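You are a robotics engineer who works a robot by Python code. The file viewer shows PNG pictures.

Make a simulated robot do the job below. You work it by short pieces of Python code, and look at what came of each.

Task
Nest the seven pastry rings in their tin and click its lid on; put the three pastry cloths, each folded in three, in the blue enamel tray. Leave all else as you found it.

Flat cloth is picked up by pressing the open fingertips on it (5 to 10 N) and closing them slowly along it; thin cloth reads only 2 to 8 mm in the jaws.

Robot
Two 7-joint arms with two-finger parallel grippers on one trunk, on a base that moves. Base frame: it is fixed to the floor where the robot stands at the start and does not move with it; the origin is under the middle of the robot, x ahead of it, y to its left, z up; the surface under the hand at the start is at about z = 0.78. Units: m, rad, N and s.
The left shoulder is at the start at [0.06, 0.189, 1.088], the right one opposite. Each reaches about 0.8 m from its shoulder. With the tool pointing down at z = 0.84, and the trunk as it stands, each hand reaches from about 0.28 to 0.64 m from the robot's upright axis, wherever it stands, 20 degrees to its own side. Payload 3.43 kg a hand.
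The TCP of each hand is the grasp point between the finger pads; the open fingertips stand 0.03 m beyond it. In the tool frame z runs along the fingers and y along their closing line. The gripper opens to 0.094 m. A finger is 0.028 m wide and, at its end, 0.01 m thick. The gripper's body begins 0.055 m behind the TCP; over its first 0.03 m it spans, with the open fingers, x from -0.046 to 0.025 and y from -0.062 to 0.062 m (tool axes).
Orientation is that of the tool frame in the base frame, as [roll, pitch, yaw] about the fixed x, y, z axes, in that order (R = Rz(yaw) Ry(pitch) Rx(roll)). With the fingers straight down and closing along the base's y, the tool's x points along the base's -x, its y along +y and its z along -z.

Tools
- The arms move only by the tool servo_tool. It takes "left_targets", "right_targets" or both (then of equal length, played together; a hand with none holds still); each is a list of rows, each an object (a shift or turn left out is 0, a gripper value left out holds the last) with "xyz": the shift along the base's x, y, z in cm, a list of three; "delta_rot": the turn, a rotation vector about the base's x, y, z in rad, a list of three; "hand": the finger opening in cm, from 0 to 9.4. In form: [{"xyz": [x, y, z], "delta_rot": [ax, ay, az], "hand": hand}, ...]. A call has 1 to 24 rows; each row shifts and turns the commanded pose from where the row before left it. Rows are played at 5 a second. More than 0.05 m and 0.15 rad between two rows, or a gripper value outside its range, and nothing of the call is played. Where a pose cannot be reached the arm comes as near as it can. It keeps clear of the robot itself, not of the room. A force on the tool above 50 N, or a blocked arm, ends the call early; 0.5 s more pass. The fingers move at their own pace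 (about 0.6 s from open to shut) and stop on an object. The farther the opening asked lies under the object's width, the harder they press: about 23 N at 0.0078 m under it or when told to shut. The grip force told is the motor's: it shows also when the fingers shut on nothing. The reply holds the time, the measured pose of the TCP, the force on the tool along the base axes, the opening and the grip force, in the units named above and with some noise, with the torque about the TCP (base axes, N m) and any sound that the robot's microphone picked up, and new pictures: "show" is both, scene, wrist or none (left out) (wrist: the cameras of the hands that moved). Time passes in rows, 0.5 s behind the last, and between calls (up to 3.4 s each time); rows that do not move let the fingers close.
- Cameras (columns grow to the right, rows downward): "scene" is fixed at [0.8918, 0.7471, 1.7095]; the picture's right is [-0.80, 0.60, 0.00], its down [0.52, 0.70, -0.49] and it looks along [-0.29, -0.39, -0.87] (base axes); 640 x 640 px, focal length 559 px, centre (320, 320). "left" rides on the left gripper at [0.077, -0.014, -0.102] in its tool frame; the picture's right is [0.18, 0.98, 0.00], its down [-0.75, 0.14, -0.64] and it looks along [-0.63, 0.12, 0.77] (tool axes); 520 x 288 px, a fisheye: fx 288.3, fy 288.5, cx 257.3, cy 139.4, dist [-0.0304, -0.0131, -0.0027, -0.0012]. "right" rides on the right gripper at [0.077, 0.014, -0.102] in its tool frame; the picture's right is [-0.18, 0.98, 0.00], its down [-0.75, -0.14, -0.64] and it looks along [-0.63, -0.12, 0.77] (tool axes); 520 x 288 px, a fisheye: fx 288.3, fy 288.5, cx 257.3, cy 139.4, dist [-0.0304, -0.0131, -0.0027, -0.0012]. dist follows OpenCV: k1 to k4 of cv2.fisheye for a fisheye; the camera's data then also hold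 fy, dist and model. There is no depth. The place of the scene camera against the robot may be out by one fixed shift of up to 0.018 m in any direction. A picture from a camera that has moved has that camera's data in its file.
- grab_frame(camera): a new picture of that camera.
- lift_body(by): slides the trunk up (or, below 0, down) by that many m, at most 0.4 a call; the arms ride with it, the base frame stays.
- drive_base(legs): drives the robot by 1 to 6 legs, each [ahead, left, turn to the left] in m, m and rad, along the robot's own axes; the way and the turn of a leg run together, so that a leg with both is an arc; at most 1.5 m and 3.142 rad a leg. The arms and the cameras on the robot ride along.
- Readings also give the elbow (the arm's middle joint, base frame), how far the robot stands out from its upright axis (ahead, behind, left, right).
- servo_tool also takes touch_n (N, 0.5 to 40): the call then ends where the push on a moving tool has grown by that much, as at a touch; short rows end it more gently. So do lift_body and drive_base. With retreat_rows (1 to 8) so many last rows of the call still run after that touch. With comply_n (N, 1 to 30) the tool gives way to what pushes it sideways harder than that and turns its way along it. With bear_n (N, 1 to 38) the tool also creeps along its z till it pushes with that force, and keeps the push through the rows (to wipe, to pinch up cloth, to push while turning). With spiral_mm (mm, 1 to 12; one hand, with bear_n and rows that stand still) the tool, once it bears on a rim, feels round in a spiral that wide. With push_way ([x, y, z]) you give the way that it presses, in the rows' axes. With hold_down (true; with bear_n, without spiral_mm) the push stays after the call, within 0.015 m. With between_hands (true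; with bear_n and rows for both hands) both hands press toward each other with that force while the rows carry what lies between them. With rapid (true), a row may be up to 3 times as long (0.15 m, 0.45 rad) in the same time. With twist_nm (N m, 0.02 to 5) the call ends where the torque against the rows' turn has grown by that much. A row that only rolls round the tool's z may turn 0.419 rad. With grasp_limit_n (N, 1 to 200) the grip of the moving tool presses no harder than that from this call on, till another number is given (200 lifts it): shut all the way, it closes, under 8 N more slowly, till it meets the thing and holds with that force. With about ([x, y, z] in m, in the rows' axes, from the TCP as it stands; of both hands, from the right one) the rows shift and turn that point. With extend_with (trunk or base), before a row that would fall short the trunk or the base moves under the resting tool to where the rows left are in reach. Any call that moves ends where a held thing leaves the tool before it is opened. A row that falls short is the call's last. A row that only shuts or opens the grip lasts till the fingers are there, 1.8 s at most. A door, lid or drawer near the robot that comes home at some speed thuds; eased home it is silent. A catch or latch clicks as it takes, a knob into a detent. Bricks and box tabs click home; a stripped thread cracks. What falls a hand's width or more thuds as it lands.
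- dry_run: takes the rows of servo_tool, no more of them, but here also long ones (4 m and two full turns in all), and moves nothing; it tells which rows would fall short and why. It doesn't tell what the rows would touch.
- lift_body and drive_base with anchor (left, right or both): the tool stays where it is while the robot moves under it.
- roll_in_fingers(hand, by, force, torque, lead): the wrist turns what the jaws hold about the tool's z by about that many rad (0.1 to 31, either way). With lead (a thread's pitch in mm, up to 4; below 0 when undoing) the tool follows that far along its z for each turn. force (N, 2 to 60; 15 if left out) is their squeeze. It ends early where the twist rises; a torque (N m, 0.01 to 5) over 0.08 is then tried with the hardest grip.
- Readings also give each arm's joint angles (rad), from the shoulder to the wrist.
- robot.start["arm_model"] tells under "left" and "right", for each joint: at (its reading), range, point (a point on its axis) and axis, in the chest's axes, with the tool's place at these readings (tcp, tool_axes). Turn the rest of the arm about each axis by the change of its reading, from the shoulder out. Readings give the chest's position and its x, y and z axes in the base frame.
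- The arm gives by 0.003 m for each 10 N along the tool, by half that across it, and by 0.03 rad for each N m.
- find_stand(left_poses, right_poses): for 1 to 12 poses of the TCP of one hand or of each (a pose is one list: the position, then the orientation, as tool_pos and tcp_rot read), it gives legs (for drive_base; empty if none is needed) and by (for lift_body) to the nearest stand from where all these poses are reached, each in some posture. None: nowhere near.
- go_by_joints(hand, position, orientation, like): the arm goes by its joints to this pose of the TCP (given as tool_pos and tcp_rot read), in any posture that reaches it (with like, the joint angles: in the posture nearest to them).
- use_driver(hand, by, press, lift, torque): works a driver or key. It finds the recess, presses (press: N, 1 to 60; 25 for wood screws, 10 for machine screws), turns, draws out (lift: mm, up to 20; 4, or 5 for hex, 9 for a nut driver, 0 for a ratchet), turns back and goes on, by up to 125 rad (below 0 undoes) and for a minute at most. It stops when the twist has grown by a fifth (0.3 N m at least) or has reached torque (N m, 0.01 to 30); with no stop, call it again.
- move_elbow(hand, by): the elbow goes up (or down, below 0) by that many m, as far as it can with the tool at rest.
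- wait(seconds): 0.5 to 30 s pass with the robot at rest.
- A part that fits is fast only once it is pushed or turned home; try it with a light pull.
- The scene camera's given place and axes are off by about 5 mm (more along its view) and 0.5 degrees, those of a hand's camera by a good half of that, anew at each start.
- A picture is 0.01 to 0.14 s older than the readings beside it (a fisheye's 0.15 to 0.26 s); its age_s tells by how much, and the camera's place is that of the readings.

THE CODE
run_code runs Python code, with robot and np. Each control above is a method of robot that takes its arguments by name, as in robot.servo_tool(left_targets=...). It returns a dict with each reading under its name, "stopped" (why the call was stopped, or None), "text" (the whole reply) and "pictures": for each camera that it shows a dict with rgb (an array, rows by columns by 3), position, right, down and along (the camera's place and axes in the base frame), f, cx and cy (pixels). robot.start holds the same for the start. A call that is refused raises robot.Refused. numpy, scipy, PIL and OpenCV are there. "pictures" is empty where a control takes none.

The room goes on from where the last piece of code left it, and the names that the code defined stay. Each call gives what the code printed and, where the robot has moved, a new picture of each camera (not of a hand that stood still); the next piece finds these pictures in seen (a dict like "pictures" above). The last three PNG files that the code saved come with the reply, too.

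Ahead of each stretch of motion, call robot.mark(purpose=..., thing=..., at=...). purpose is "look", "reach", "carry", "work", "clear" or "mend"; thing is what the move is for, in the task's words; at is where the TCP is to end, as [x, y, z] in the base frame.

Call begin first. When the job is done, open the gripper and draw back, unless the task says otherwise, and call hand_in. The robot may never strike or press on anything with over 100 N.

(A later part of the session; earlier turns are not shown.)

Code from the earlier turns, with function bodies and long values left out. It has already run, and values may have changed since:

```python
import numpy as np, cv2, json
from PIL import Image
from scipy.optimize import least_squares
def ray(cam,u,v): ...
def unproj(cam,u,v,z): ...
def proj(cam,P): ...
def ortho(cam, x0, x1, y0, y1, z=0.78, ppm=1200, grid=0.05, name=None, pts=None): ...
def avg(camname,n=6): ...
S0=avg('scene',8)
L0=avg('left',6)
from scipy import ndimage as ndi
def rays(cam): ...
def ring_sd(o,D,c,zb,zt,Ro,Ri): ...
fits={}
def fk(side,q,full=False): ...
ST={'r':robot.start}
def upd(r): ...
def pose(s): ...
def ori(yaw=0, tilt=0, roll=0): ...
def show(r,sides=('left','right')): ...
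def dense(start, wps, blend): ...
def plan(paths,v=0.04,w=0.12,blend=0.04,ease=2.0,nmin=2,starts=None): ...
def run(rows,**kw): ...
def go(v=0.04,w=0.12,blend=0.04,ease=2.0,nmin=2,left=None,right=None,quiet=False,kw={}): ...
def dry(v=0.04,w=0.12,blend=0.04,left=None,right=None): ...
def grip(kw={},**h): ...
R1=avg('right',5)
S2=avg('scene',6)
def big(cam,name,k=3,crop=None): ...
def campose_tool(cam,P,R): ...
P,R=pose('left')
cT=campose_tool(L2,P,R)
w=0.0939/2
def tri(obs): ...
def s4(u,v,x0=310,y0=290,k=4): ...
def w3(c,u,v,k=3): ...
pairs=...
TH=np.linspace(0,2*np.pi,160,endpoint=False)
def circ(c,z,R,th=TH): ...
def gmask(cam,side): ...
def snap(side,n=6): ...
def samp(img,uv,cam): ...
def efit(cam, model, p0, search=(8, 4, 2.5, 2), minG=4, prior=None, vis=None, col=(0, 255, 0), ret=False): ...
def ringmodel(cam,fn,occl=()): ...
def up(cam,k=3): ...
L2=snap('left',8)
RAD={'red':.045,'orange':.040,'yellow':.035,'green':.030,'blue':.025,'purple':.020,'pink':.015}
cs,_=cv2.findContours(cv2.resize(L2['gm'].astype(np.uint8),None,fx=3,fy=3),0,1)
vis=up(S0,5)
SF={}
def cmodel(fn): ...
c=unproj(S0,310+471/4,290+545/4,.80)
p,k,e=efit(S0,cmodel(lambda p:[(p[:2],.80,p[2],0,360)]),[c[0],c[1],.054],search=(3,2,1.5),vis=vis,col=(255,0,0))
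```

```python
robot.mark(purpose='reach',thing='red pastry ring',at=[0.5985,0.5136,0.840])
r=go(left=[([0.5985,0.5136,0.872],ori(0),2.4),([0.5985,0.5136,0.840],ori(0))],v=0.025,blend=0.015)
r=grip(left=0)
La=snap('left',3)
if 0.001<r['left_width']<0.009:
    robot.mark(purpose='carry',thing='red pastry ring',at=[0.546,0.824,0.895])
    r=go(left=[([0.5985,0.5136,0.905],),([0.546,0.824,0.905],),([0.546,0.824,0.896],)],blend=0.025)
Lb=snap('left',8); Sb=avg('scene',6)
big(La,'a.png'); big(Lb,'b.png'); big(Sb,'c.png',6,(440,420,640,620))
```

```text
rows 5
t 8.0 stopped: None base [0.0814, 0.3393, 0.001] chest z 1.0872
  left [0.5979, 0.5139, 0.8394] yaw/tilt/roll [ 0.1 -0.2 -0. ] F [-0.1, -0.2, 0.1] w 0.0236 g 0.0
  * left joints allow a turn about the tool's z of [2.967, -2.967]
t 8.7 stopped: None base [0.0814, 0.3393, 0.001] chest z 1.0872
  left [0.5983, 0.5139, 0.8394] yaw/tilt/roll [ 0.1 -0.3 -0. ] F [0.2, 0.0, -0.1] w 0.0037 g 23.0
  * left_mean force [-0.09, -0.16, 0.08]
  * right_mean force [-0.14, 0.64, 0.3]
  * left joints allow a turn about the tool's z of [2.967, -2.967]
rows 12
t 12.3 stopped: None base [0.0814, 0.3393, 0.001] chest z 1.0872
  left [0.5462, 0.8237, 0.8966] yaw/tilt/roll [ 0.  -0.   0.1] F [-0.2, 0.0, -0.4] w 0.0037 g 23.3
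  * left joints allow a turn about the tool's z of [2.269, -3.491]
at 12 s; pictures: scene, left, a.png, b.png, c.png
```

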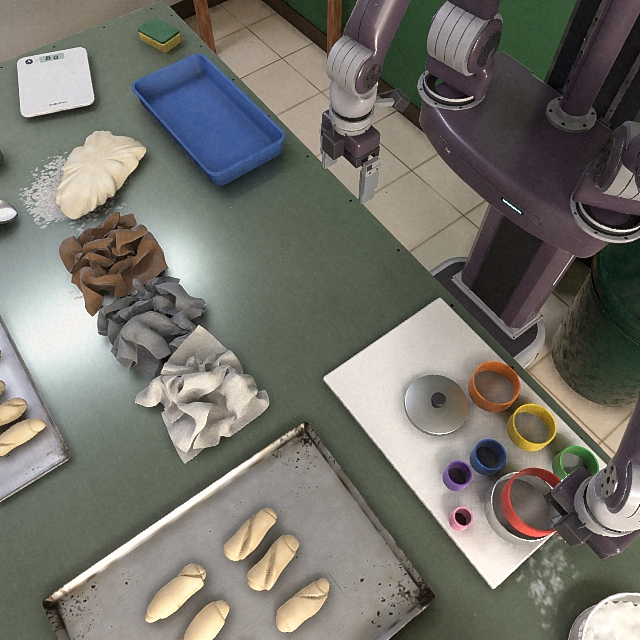

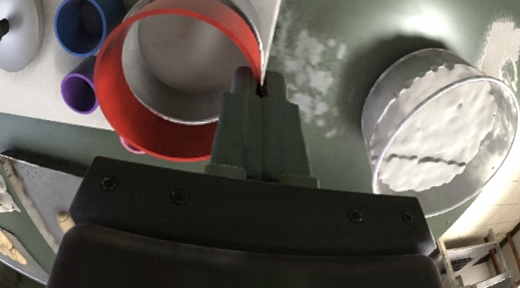

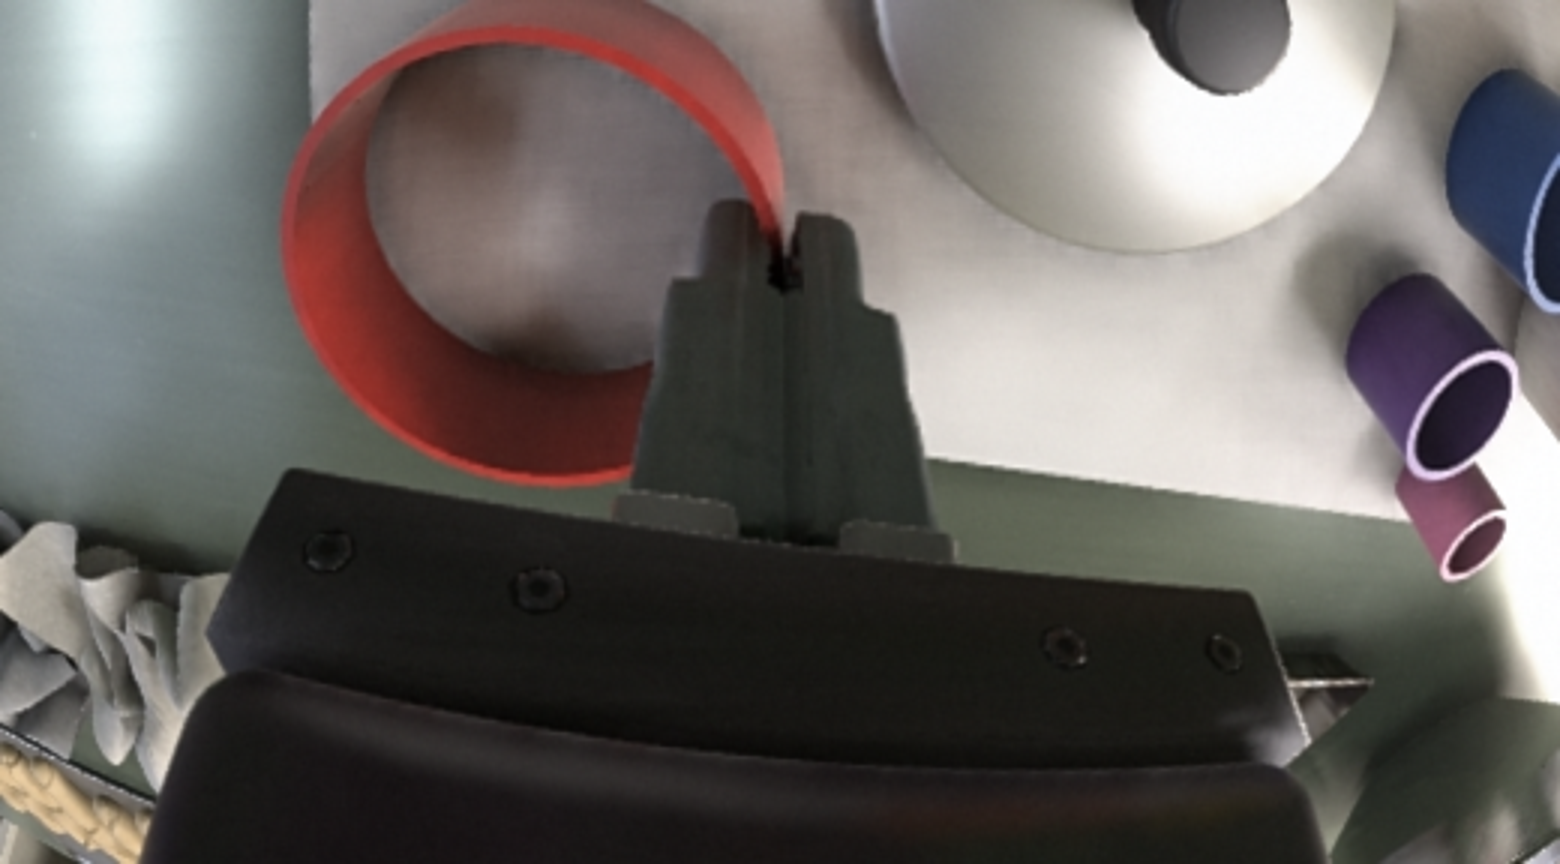

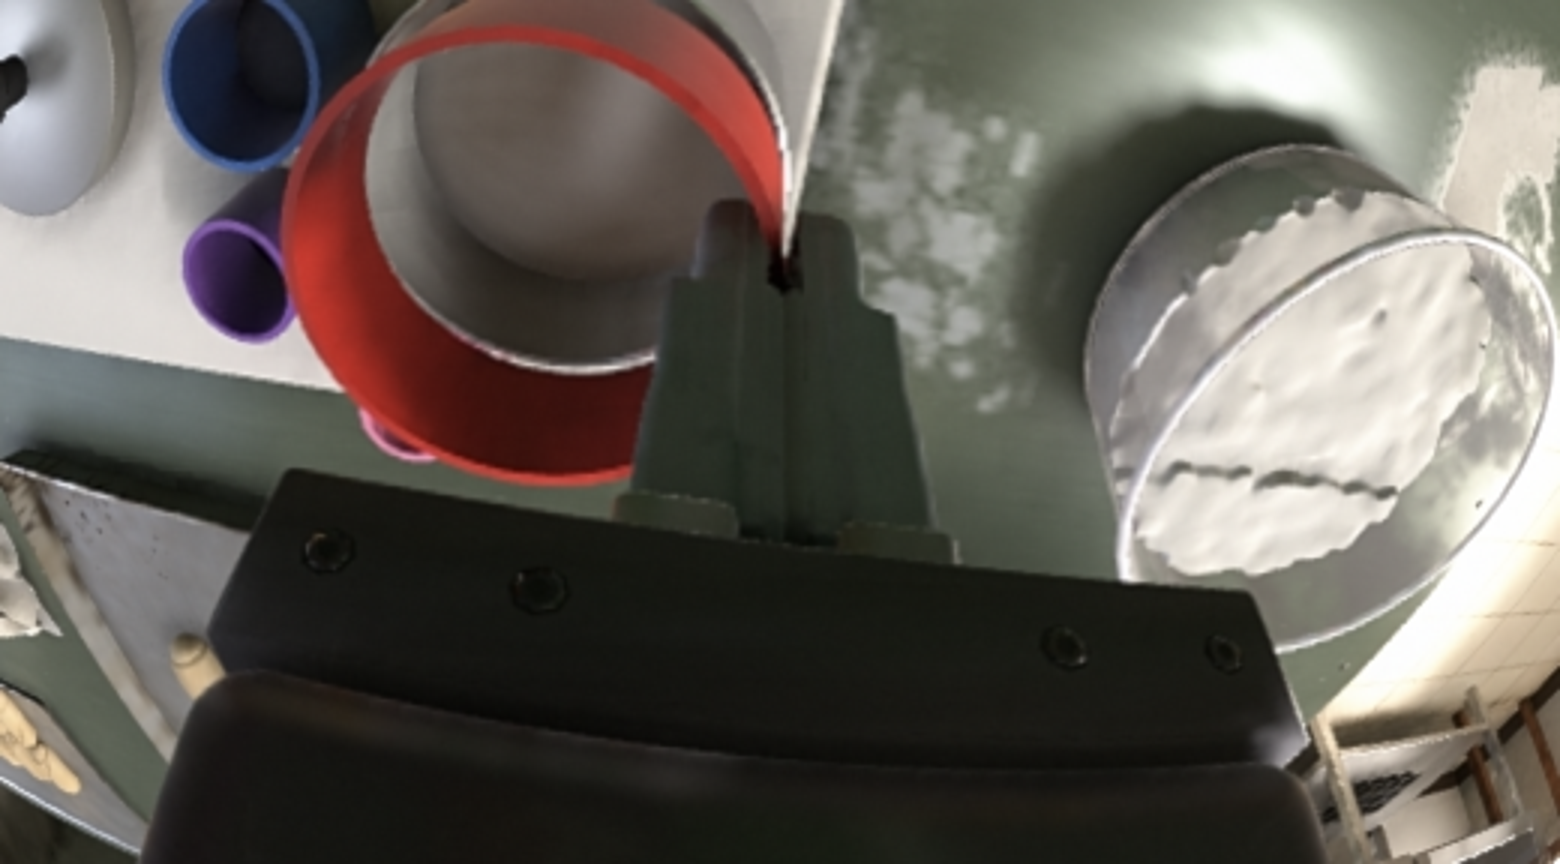

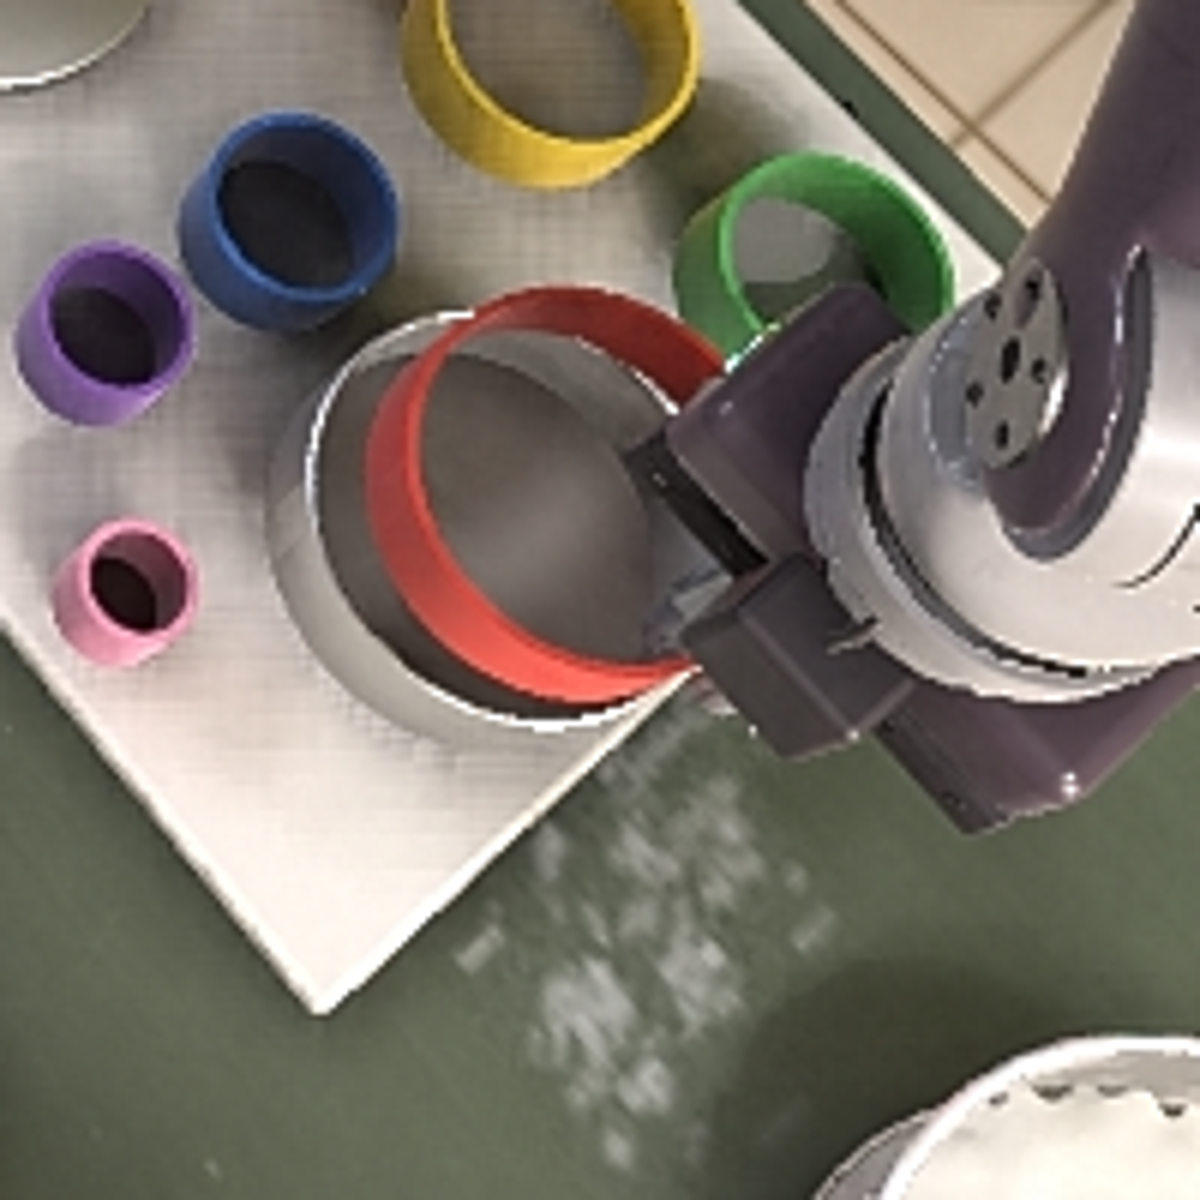

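```python
print(r['text'])
vis=up(Sb,5)
c=unproj(Sb,436,404,.80)
p,k,e=efit(Sb,cmodel(lambda p:[(p[:2],.80,p[2],0,360)]),[c[0],c[1],.054],search=(3,2,1.5),vis=vis,col=(255,0,0)); print('lid',(p*1000).round(1),k,e)
for n in ['orange','yellow','green','blue','purple','pink']:
    p,k,e=efit(Sb,ringmodel(Sb,lambda p:(p[:2],.825,*SF[n][2:4],SF[n][3]-.003)),SF[n][:2],search=(2,1.5,1.5),vis=vis,col=(0,0,0)); print(n,((p-SF[n][:2])*1000).round(1))
Image.fromarray(vis[330*5:560*5,330*5:610*5]).save('f.png')
print('knob in La',unproj(La,1230/3,36/3,.826),'in L2',unproj(L2,1065/3,146/3,.826))
vis=up(Lb)
P,R=Lb['tool']
ph,k,e=efit(Lb,ringmodel(Lb,lambda p:(p[:2],p[2],.034,.045,.0426)),[P[0],P[1]-.043,P[2]-.018],vis=vis); print('held',(ph*1000).round(1),((ph-P)*1000).round(1),k,e)
for n in('blue','purple'):
    c=unproj(Lb,*{'blue':(240/3,78/3),'purple':(240/3,280/3)}[n],.822); print(n,c,c[:2]-SF[n][:2])
rim=[(500,353),(540,365),(580,369),(620,367),(650,360),(785,160),(775,115),(750,65),(400,20),(380,48)]
flo=[(415,110),(425,170),(460,225),(520,265),(580,279),(640,274),(680,260),(420,75)]
def res(p):
    return [np.linalg.norm(unproj(Lb,u/3-.5,v/3-.5,p[2])[:2]-p[:2])-.0508 for u,v in rim]+[np.linalg.norm(unproj(Lb,u/3-.5,v/3-.5,p[3])[:2]-p[:2])-.0495 for u,v in flo]
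f=least_squares(res,[.546,.782,.83,.79]); print('tin',(f.x*1000).round(1),(f.fun*1000).round(1))
for z,R_ in((f.x[2],.0508),(f.x[3],.0495)):
    for q in proj(Lb,circ(f.x,z,R_)): cv2.circle(vis,(int(q[0]*3+1.5),int(q[1]*3+1.5)),1,(0,255,255),-1)
Image.fromarray(vis).save('a.png')
```

```text
clock: 12.3
left_tool_pos: [0.5462, 0.8237, 0.8966]
left_tcp_rot: [3.14, 0.0, 3.142]
left_ft_force: [-0.2, 0.0, -0.4]
left_torque: [0.03, -0.03, 0.0]
left_width: 0.0037
left_grasp_force: 23.3
left_joint angles: [0.628, 0.785, 0.262, 1.216, -0.002, 0.876, -0.628]
left_elbow: [0.3589, 0.6869, 1.249]
right_tool_pos: [0.43, 0.1996, 0.9775]
right_tcp_rot: [3.136, -0.002, 3.141]
right_ft_force: [-0.3, 0.5, 0.0]
right_torque: [-0.07, -0.03, -0.01]
right_width: 0.0939
right_grasp_force: 0.1
right_joint angles: [-0.157, 0.038, 0.358, 2.105, 0.01, 0.641, 0.15]
right_elbow: [0.2411, 0.1671, 1.3791]
left joints allow a turn about the tool's z of: [2.269, -3.491]
trunk travel left (down, up): [-0.66, 0.33]
robot x, y, heading: [0.0814, 0.3393, 0.001]
stands out: [0.52, 0.23, 0.54, 0.26]
chest position: [0.0846, 0.3416, 1.0872]
chest axes: [[1.0, 0.0015, -0.0015], [-0.0015, 1.0, -0.001], [0.0015, 0.001, 1.0]]
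lid [522.9 588.8  54.5] 133 0.11134203947873009
orange [ 0. -0.]
yellow [ 0.1 -0. ]
green [-0.1 -0.1]
blue [-0. -0.]
purple [-0.   0.1]
pink [ 0.2 -0. ]
knob in La [0.53233778 0.56967054 0.826     ] in L2 [0.56762876 0.59066167 0.826     ]
held [548.2 780.4 878.7] [  2.  -43.3 -17.9] 201 0.20141415002063773
blue [0.53430107 0.69294753 0.822     ] [ 0.01185823 -0.01530956]
purple [0.5928819  0.68550083 0.822     ] [ 0.00969975 -0.01490803]
tin [553.2 775.5 826.5 785.3] [-0.9 -0.3  0.   0.6  0.7  0.2  0.1 -0.1  0.5 -0.  -0.5  0.5  1.1  0.7
 -0.1 -0.7 -0.9 -1.1]
at 12 s; pictures: f.png, a.png
```

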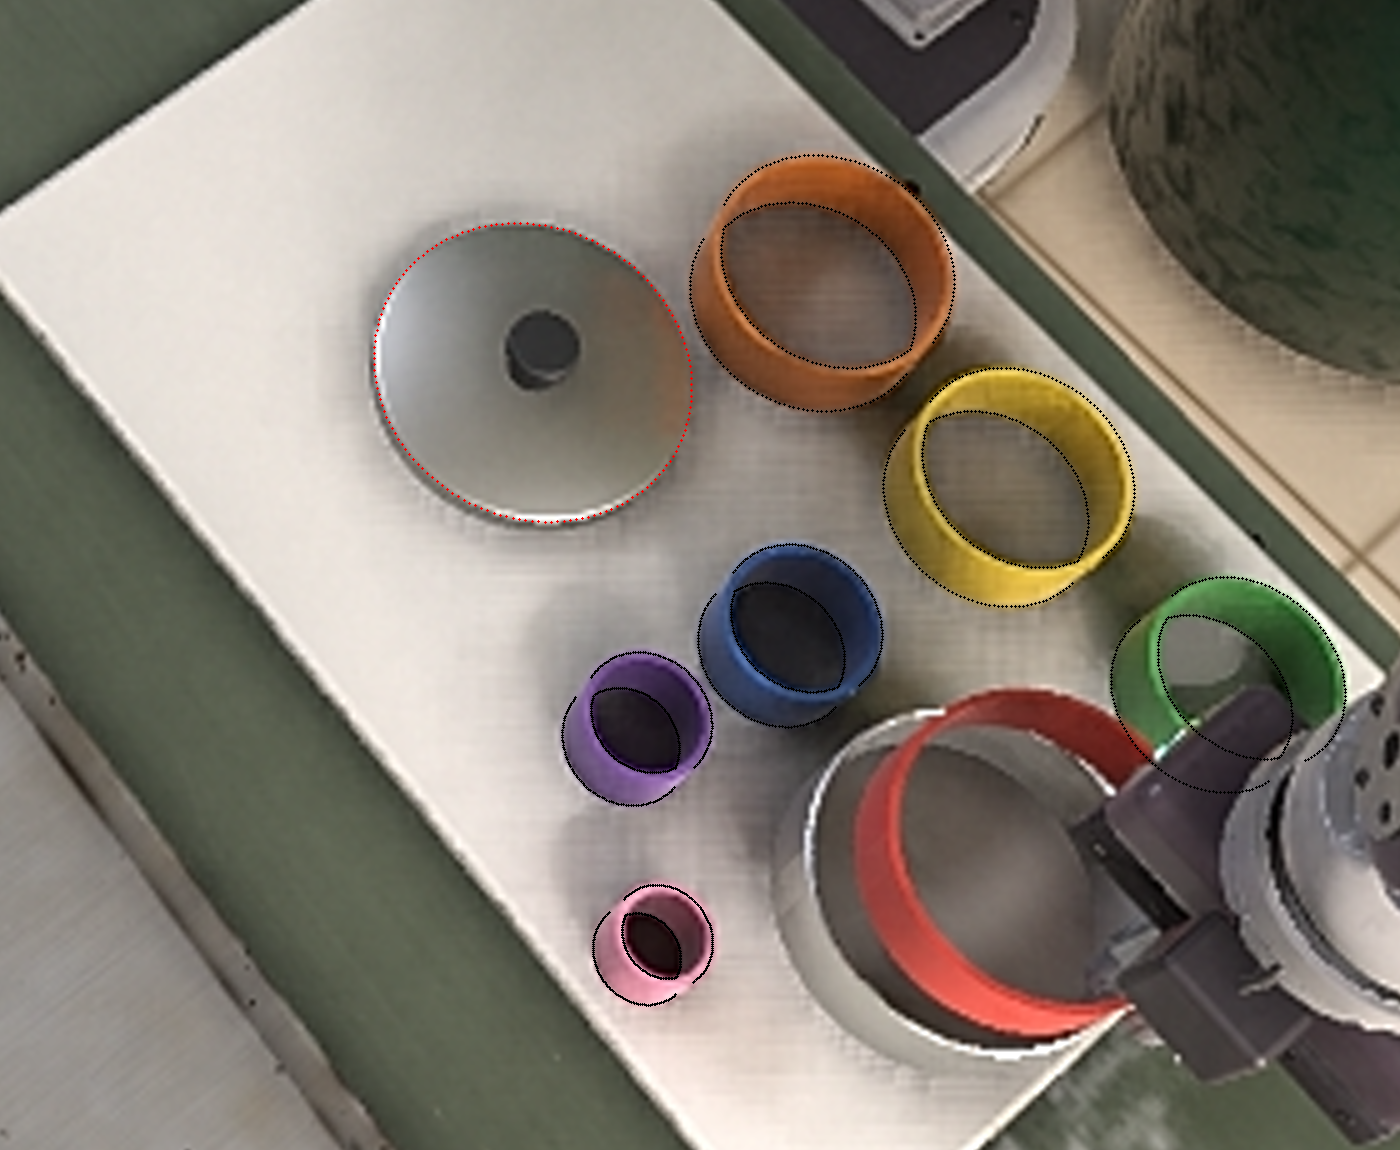

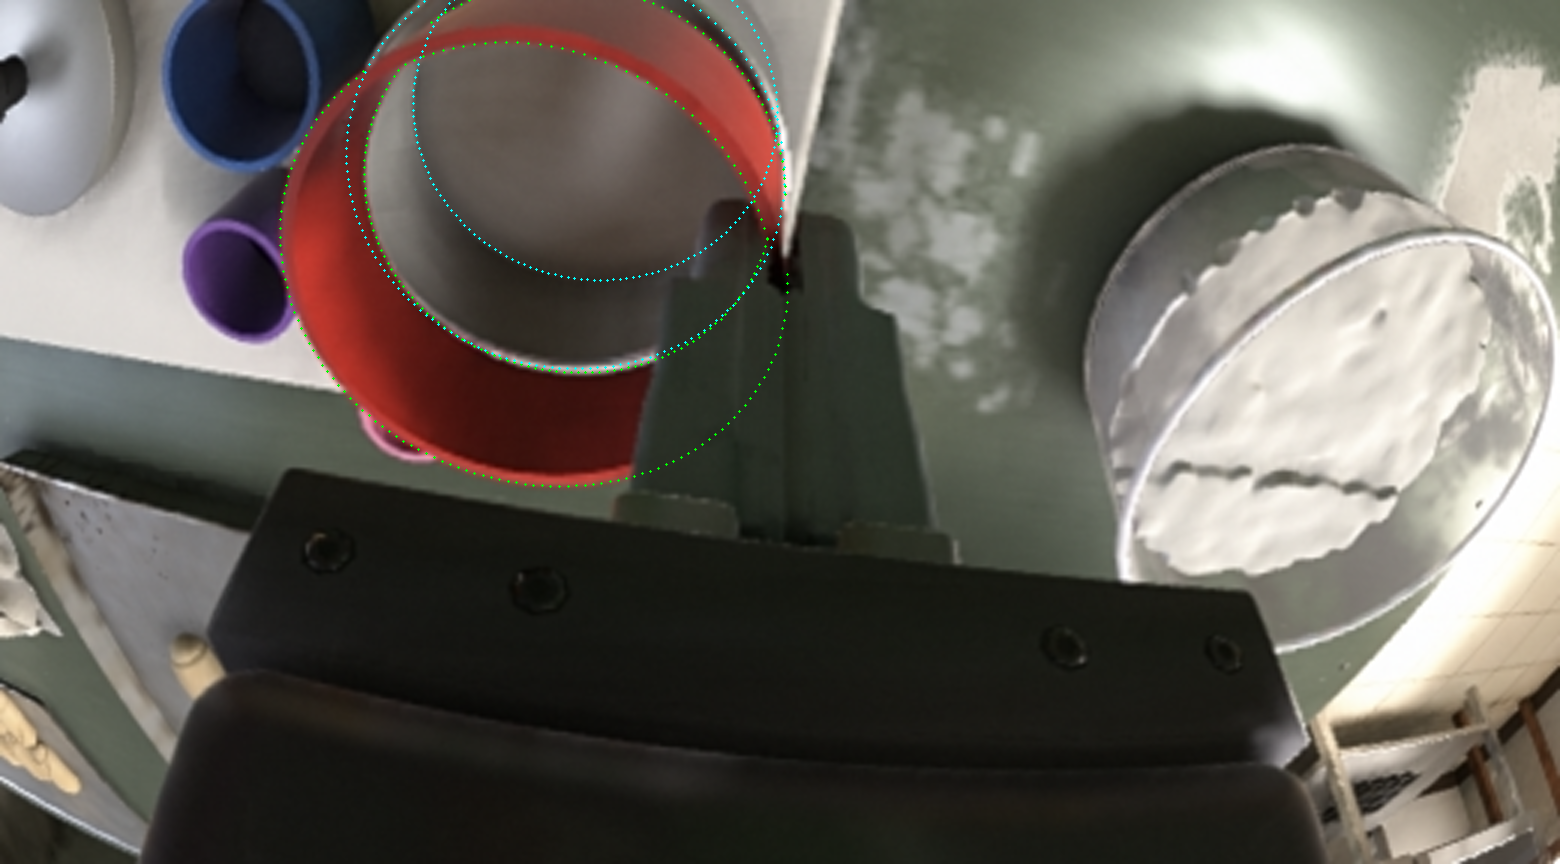

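```python
def addmask(cam,side):
    c=dict(cam); P,R=pose(side); m=np.zeros(c['rgb'].shape[:2],np.uint8); off=np.array([-.009,.015,0.003]); w=ST['r'][side+'_width']/2
    def box(xs,ys,zs):
        pts=np.array([[x,y,z] for x in xs for y in ys for z in zs]); cv2.fillConvexPoly(m,cv2.convexHull(proj(c,R.apply(pts)+P+off).astype(np.int32)),1)
    box((-.024,.027),(-.064,.064),(-.1,-.053)); box((-.048,0),(-.02,.02),(-.1,-.053)); box((-.04,.04),(-.04,.04),(-.25,-.1))
    for s in(-1,1): box((-.015,.015),(s*w,s*(w+.016)),(-.055,.031))
    c['gm']=cv2.dilate(m,np.ones((3,3),np.uint8))>0; return c
Sm=addmask(Sb,'left'); vis=up(Sm,6)
c=ph[:2]-[.009,-.015]
p,k,e=efit(Sm,ringmodel(Sm,lambda p:(p[:2],.825+.0572,.0335,.0457,.0427)),c,search=(4,2,1.5),vis=vis,col=(0,0,0)); print('held scene',(p*1000).round(1),k,e)
p2,k,e=efit(Sm,ringmodel(Sm,lambda p:(p[:2],p[2],.0335,.0457,.0427)),[*p,.882],search=(2,1.5)); print('held scene',(p2*1000).round(1),k,e)
# tin: bright rim ridge, by hand from the first picture
rimS=[(808,868),(818,795),(850,745),(900,717),(960,711),(1030,730),(1090,780),(1130,845),(1144,915),(1130,985),(1080,1040),(1010,1056),(940,1040),(870,993),(825,930)]
def res(p): return [np.linalg.norm(unproj(S0,330+u/5,330+v/5,.831)[:2]-p[:2])-p[2] for u,v in rimS]
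f=least_squares(res,[.538,.795,.05]); print('tin scene',(f.x*1000).round(1),(f.fun*1000).round(1))
for zr in (.826,.828,.830):
    def res(p):
        return [np.linalg.norm(unproj(Lb,u/3-.5,v/3-.5,zr)[:2]-p[:2])-p[2] for u,v in rim]+[np.linalg.norm(unproj(Lb,u/3-.5,v/3-.5,p[3])[:2]-p[:2])-p[2]+.0008 for u,v in flo]
    f=least_squares(res,[.546,.782,.05,.79]); print('tin',zr,(f.x*1000).round(1),np.std(f.fun)*1000)
cs,_=cv2.findContours(cv2.resize(Sm['gm'].astype(np.uint8),None,fx=6,fy=6),0,1); cv2.drawContours(vis,cs,-1,(255,255,0),1)
Image.fromarray(vis[420*6:600*6,440*6:640*6]).save('f.png'); big(Lb,'a.png',8,(100,0,290,140))
```

```text
held scene [536.5 800. ] 182 0.1217471183816307
held scene [538.7 799.9 888. ] 185 0.10776080568546678
tin scene [539.1 796.1  50.6] [-0.  -0.1  0.5  0.2  0.   0.5 -0.5 -0.7 -0.5  0.4  1.   0.3 -0.5 -0.5
 -0.2]
tin 0.826 [553.5 775.5  50.9 783.8] 0.6653063149921827
tin 0.828 [552.5 775.8  50.3 786.3] 0.6566216475930543
tin 0.83 [551.6 776.2  49.7 788.8] 0.6479376728255503
at 12 s; pictures: f.png, a.png
```

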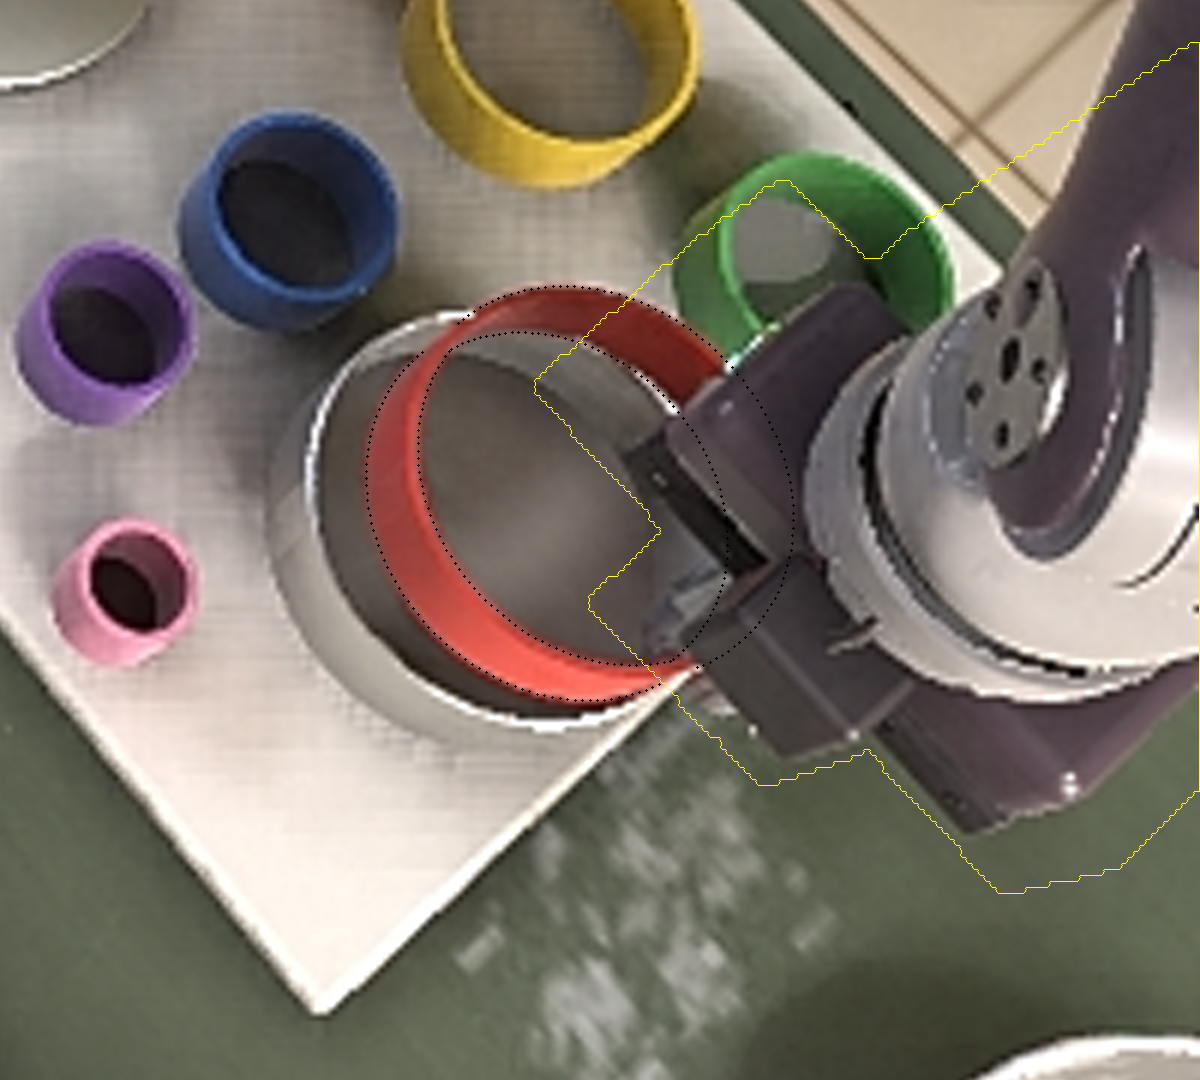

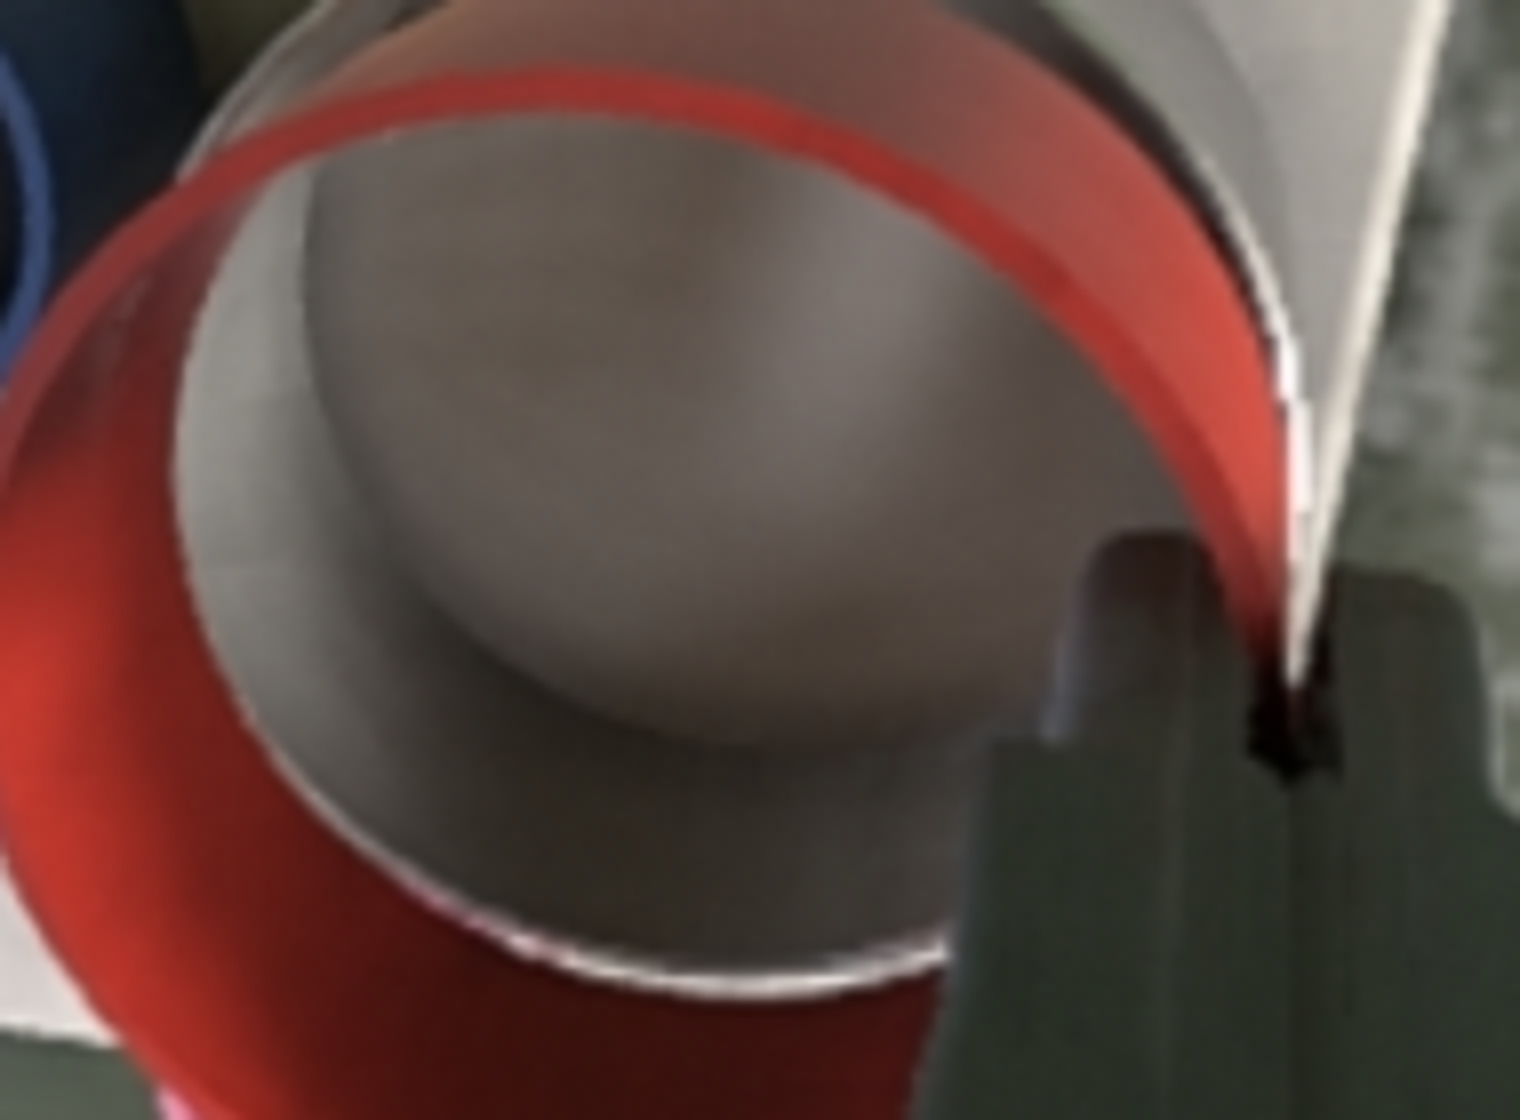

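```python
robot.mark(purpose='carry',thing='red pastry ring',at=[0.5495,0.8195,0.861])
r=go(left=[([0.5495,0.8195,0.886],ori(0)),([0.5495,0.8195,0.861],)],v=0.008,blend=0.004,ease=1,kw=dict(touch_n=3))
Lc=snap('left',6); big(Lc,'a.png')
```

```text
rows 6
t 14.6 stopped: stopped in row 6 (left hand): the force on the tool changed by as much as was asked; the commanded pose now lies on the row's line, as far along as the tool got base [0.0814, 0.3393, 0.001] chest z 1.0872
  left [0.5494, 0.8189, 0.8628] yaw/tilt/roll [ 0.  -0.   0.1] F [-0.1, -0.1, -0.3] w 0.0037 g 23.1
  * left joints allow a turn about the tool's z of [2.269, -3.491]
  * stopped in row 6 (left hand) the force on the tool changed by as much as was asked; the commanded pose now lies on the row's line, as far along as the tool got
at 15 s; pictures: scene, left, a.png
```

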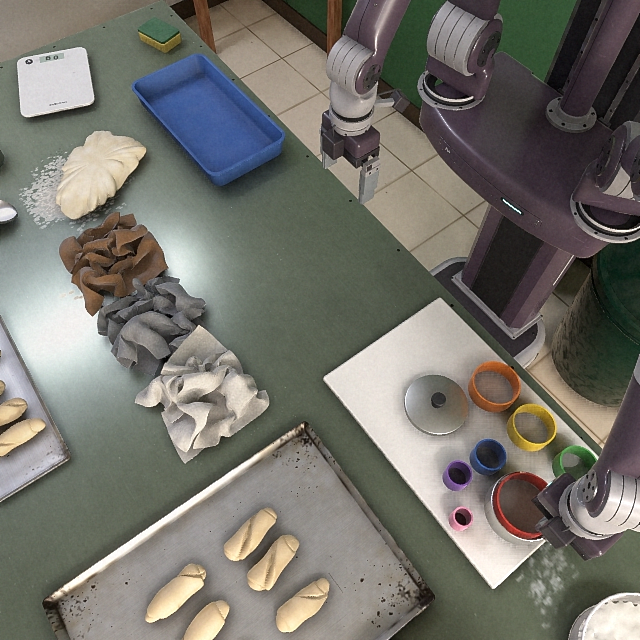

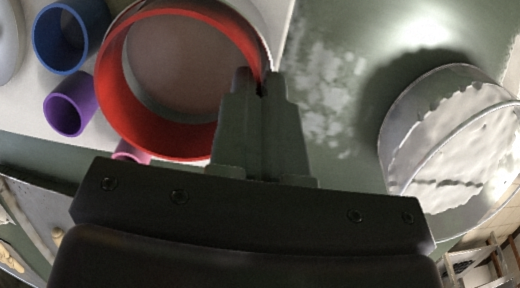

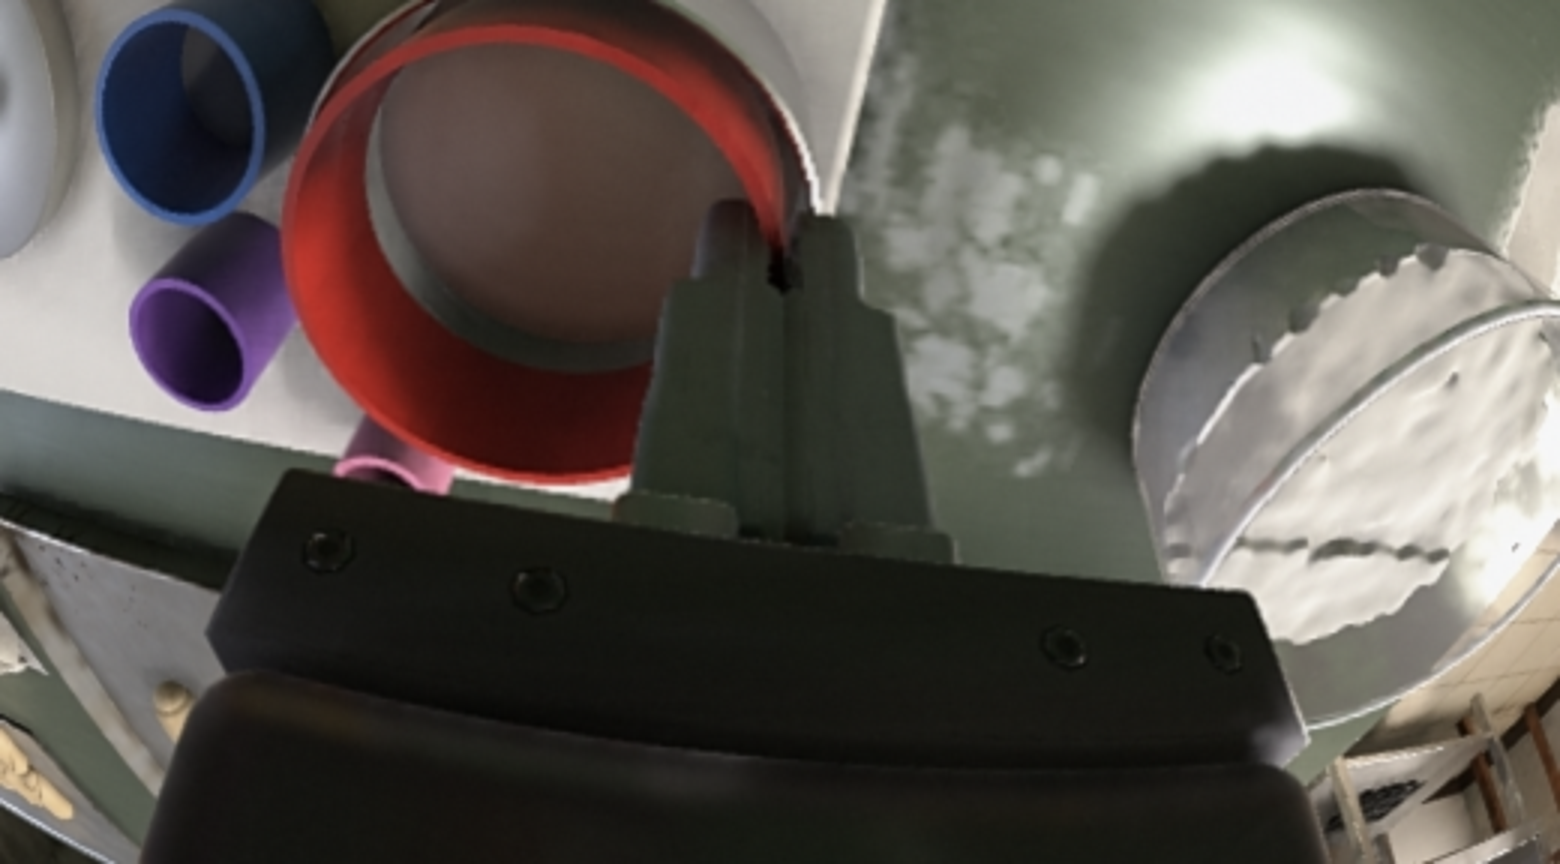

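```python
robot.mark(purpose='clear',thing='red pastry ring',at=[0.5494,0.819,0.863])
r=grip(left=1.5)
robot.mark(purpose='reach',thing='orange pastry ring',at=[0.435,0.574,0.88])
r=go(left=[([0.5494,0.819,0.90],ori(0),1.6),([0.435,0.574,0.90],ori(0),2.4),([0.435,0.574,0.882],)],blend=0.025)
def look_ring(n,c0,zt=.822,free=True,name='a.png',cam=None):
    cam=cam or snap('left',8); vis=up(cam)
    p,k,e=efit(cam,ringmodel(cam,lambda p:(p[:2],zt,.034,RAD[n],RAD[n]-.0025)),c0,vis=vis); print(n,'fixed z',(p*1000).round(1),k,round(e,2))
    p2,k,e=efit(cam,ringmodel(cam,lambda p:(p[:2],p[2],.034,RAD[n],RAD[n]-.0025)),[*p,zt],search=(2.5,2,1.5),vis=vis,col=(255,255,255)); print(n,'free z',(p2*1000).round(1),k,round(e,2))
    Image.fromarray(vis).save(name); return p,p2,cam
po,po2,Ld=look_ring('orange',[.435,.6115])
Sd=avg('scene',6); big(Sd,'c.png',6,(440,420,640,620))
```

```text
t 15.2 stopped: None base [0.0814, 0.3393, 0.001] chest z 1.0872
  left [0.5496, 0.819, 0.8626] yaw/tilt/roll [ 0.  -0.1  0. ] F [0.2, 0.0, 0.0] w 0.0146 g 0.2
  * left_mean force [0.01, -0.1, -0.08]
  * right_mean force [-0.14, 0.48, 0.47]
  * left joints allow a turn about the tool's z of [2.269, -3.491]
rows 10
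t 17.7 stopped: None base [0.0814, 0.3393, 0.001] chest z 1.0872
  left [0.4342, 0.5744, 0.8818] yaw/tilt/roll [-0.2  0.1 -0. ] F [-0.4, -0.1, -0.1] w 0.0236 g 0.0
  * left joints allow a turn about the tool's z of [2.793, -3.142]
orange fixed z [434.3 611.5] 236 0.31
orange free z [434.7 612.  820.2] 238 0.09
at 18 s; pictures: scene, left, a.png, c.png
```

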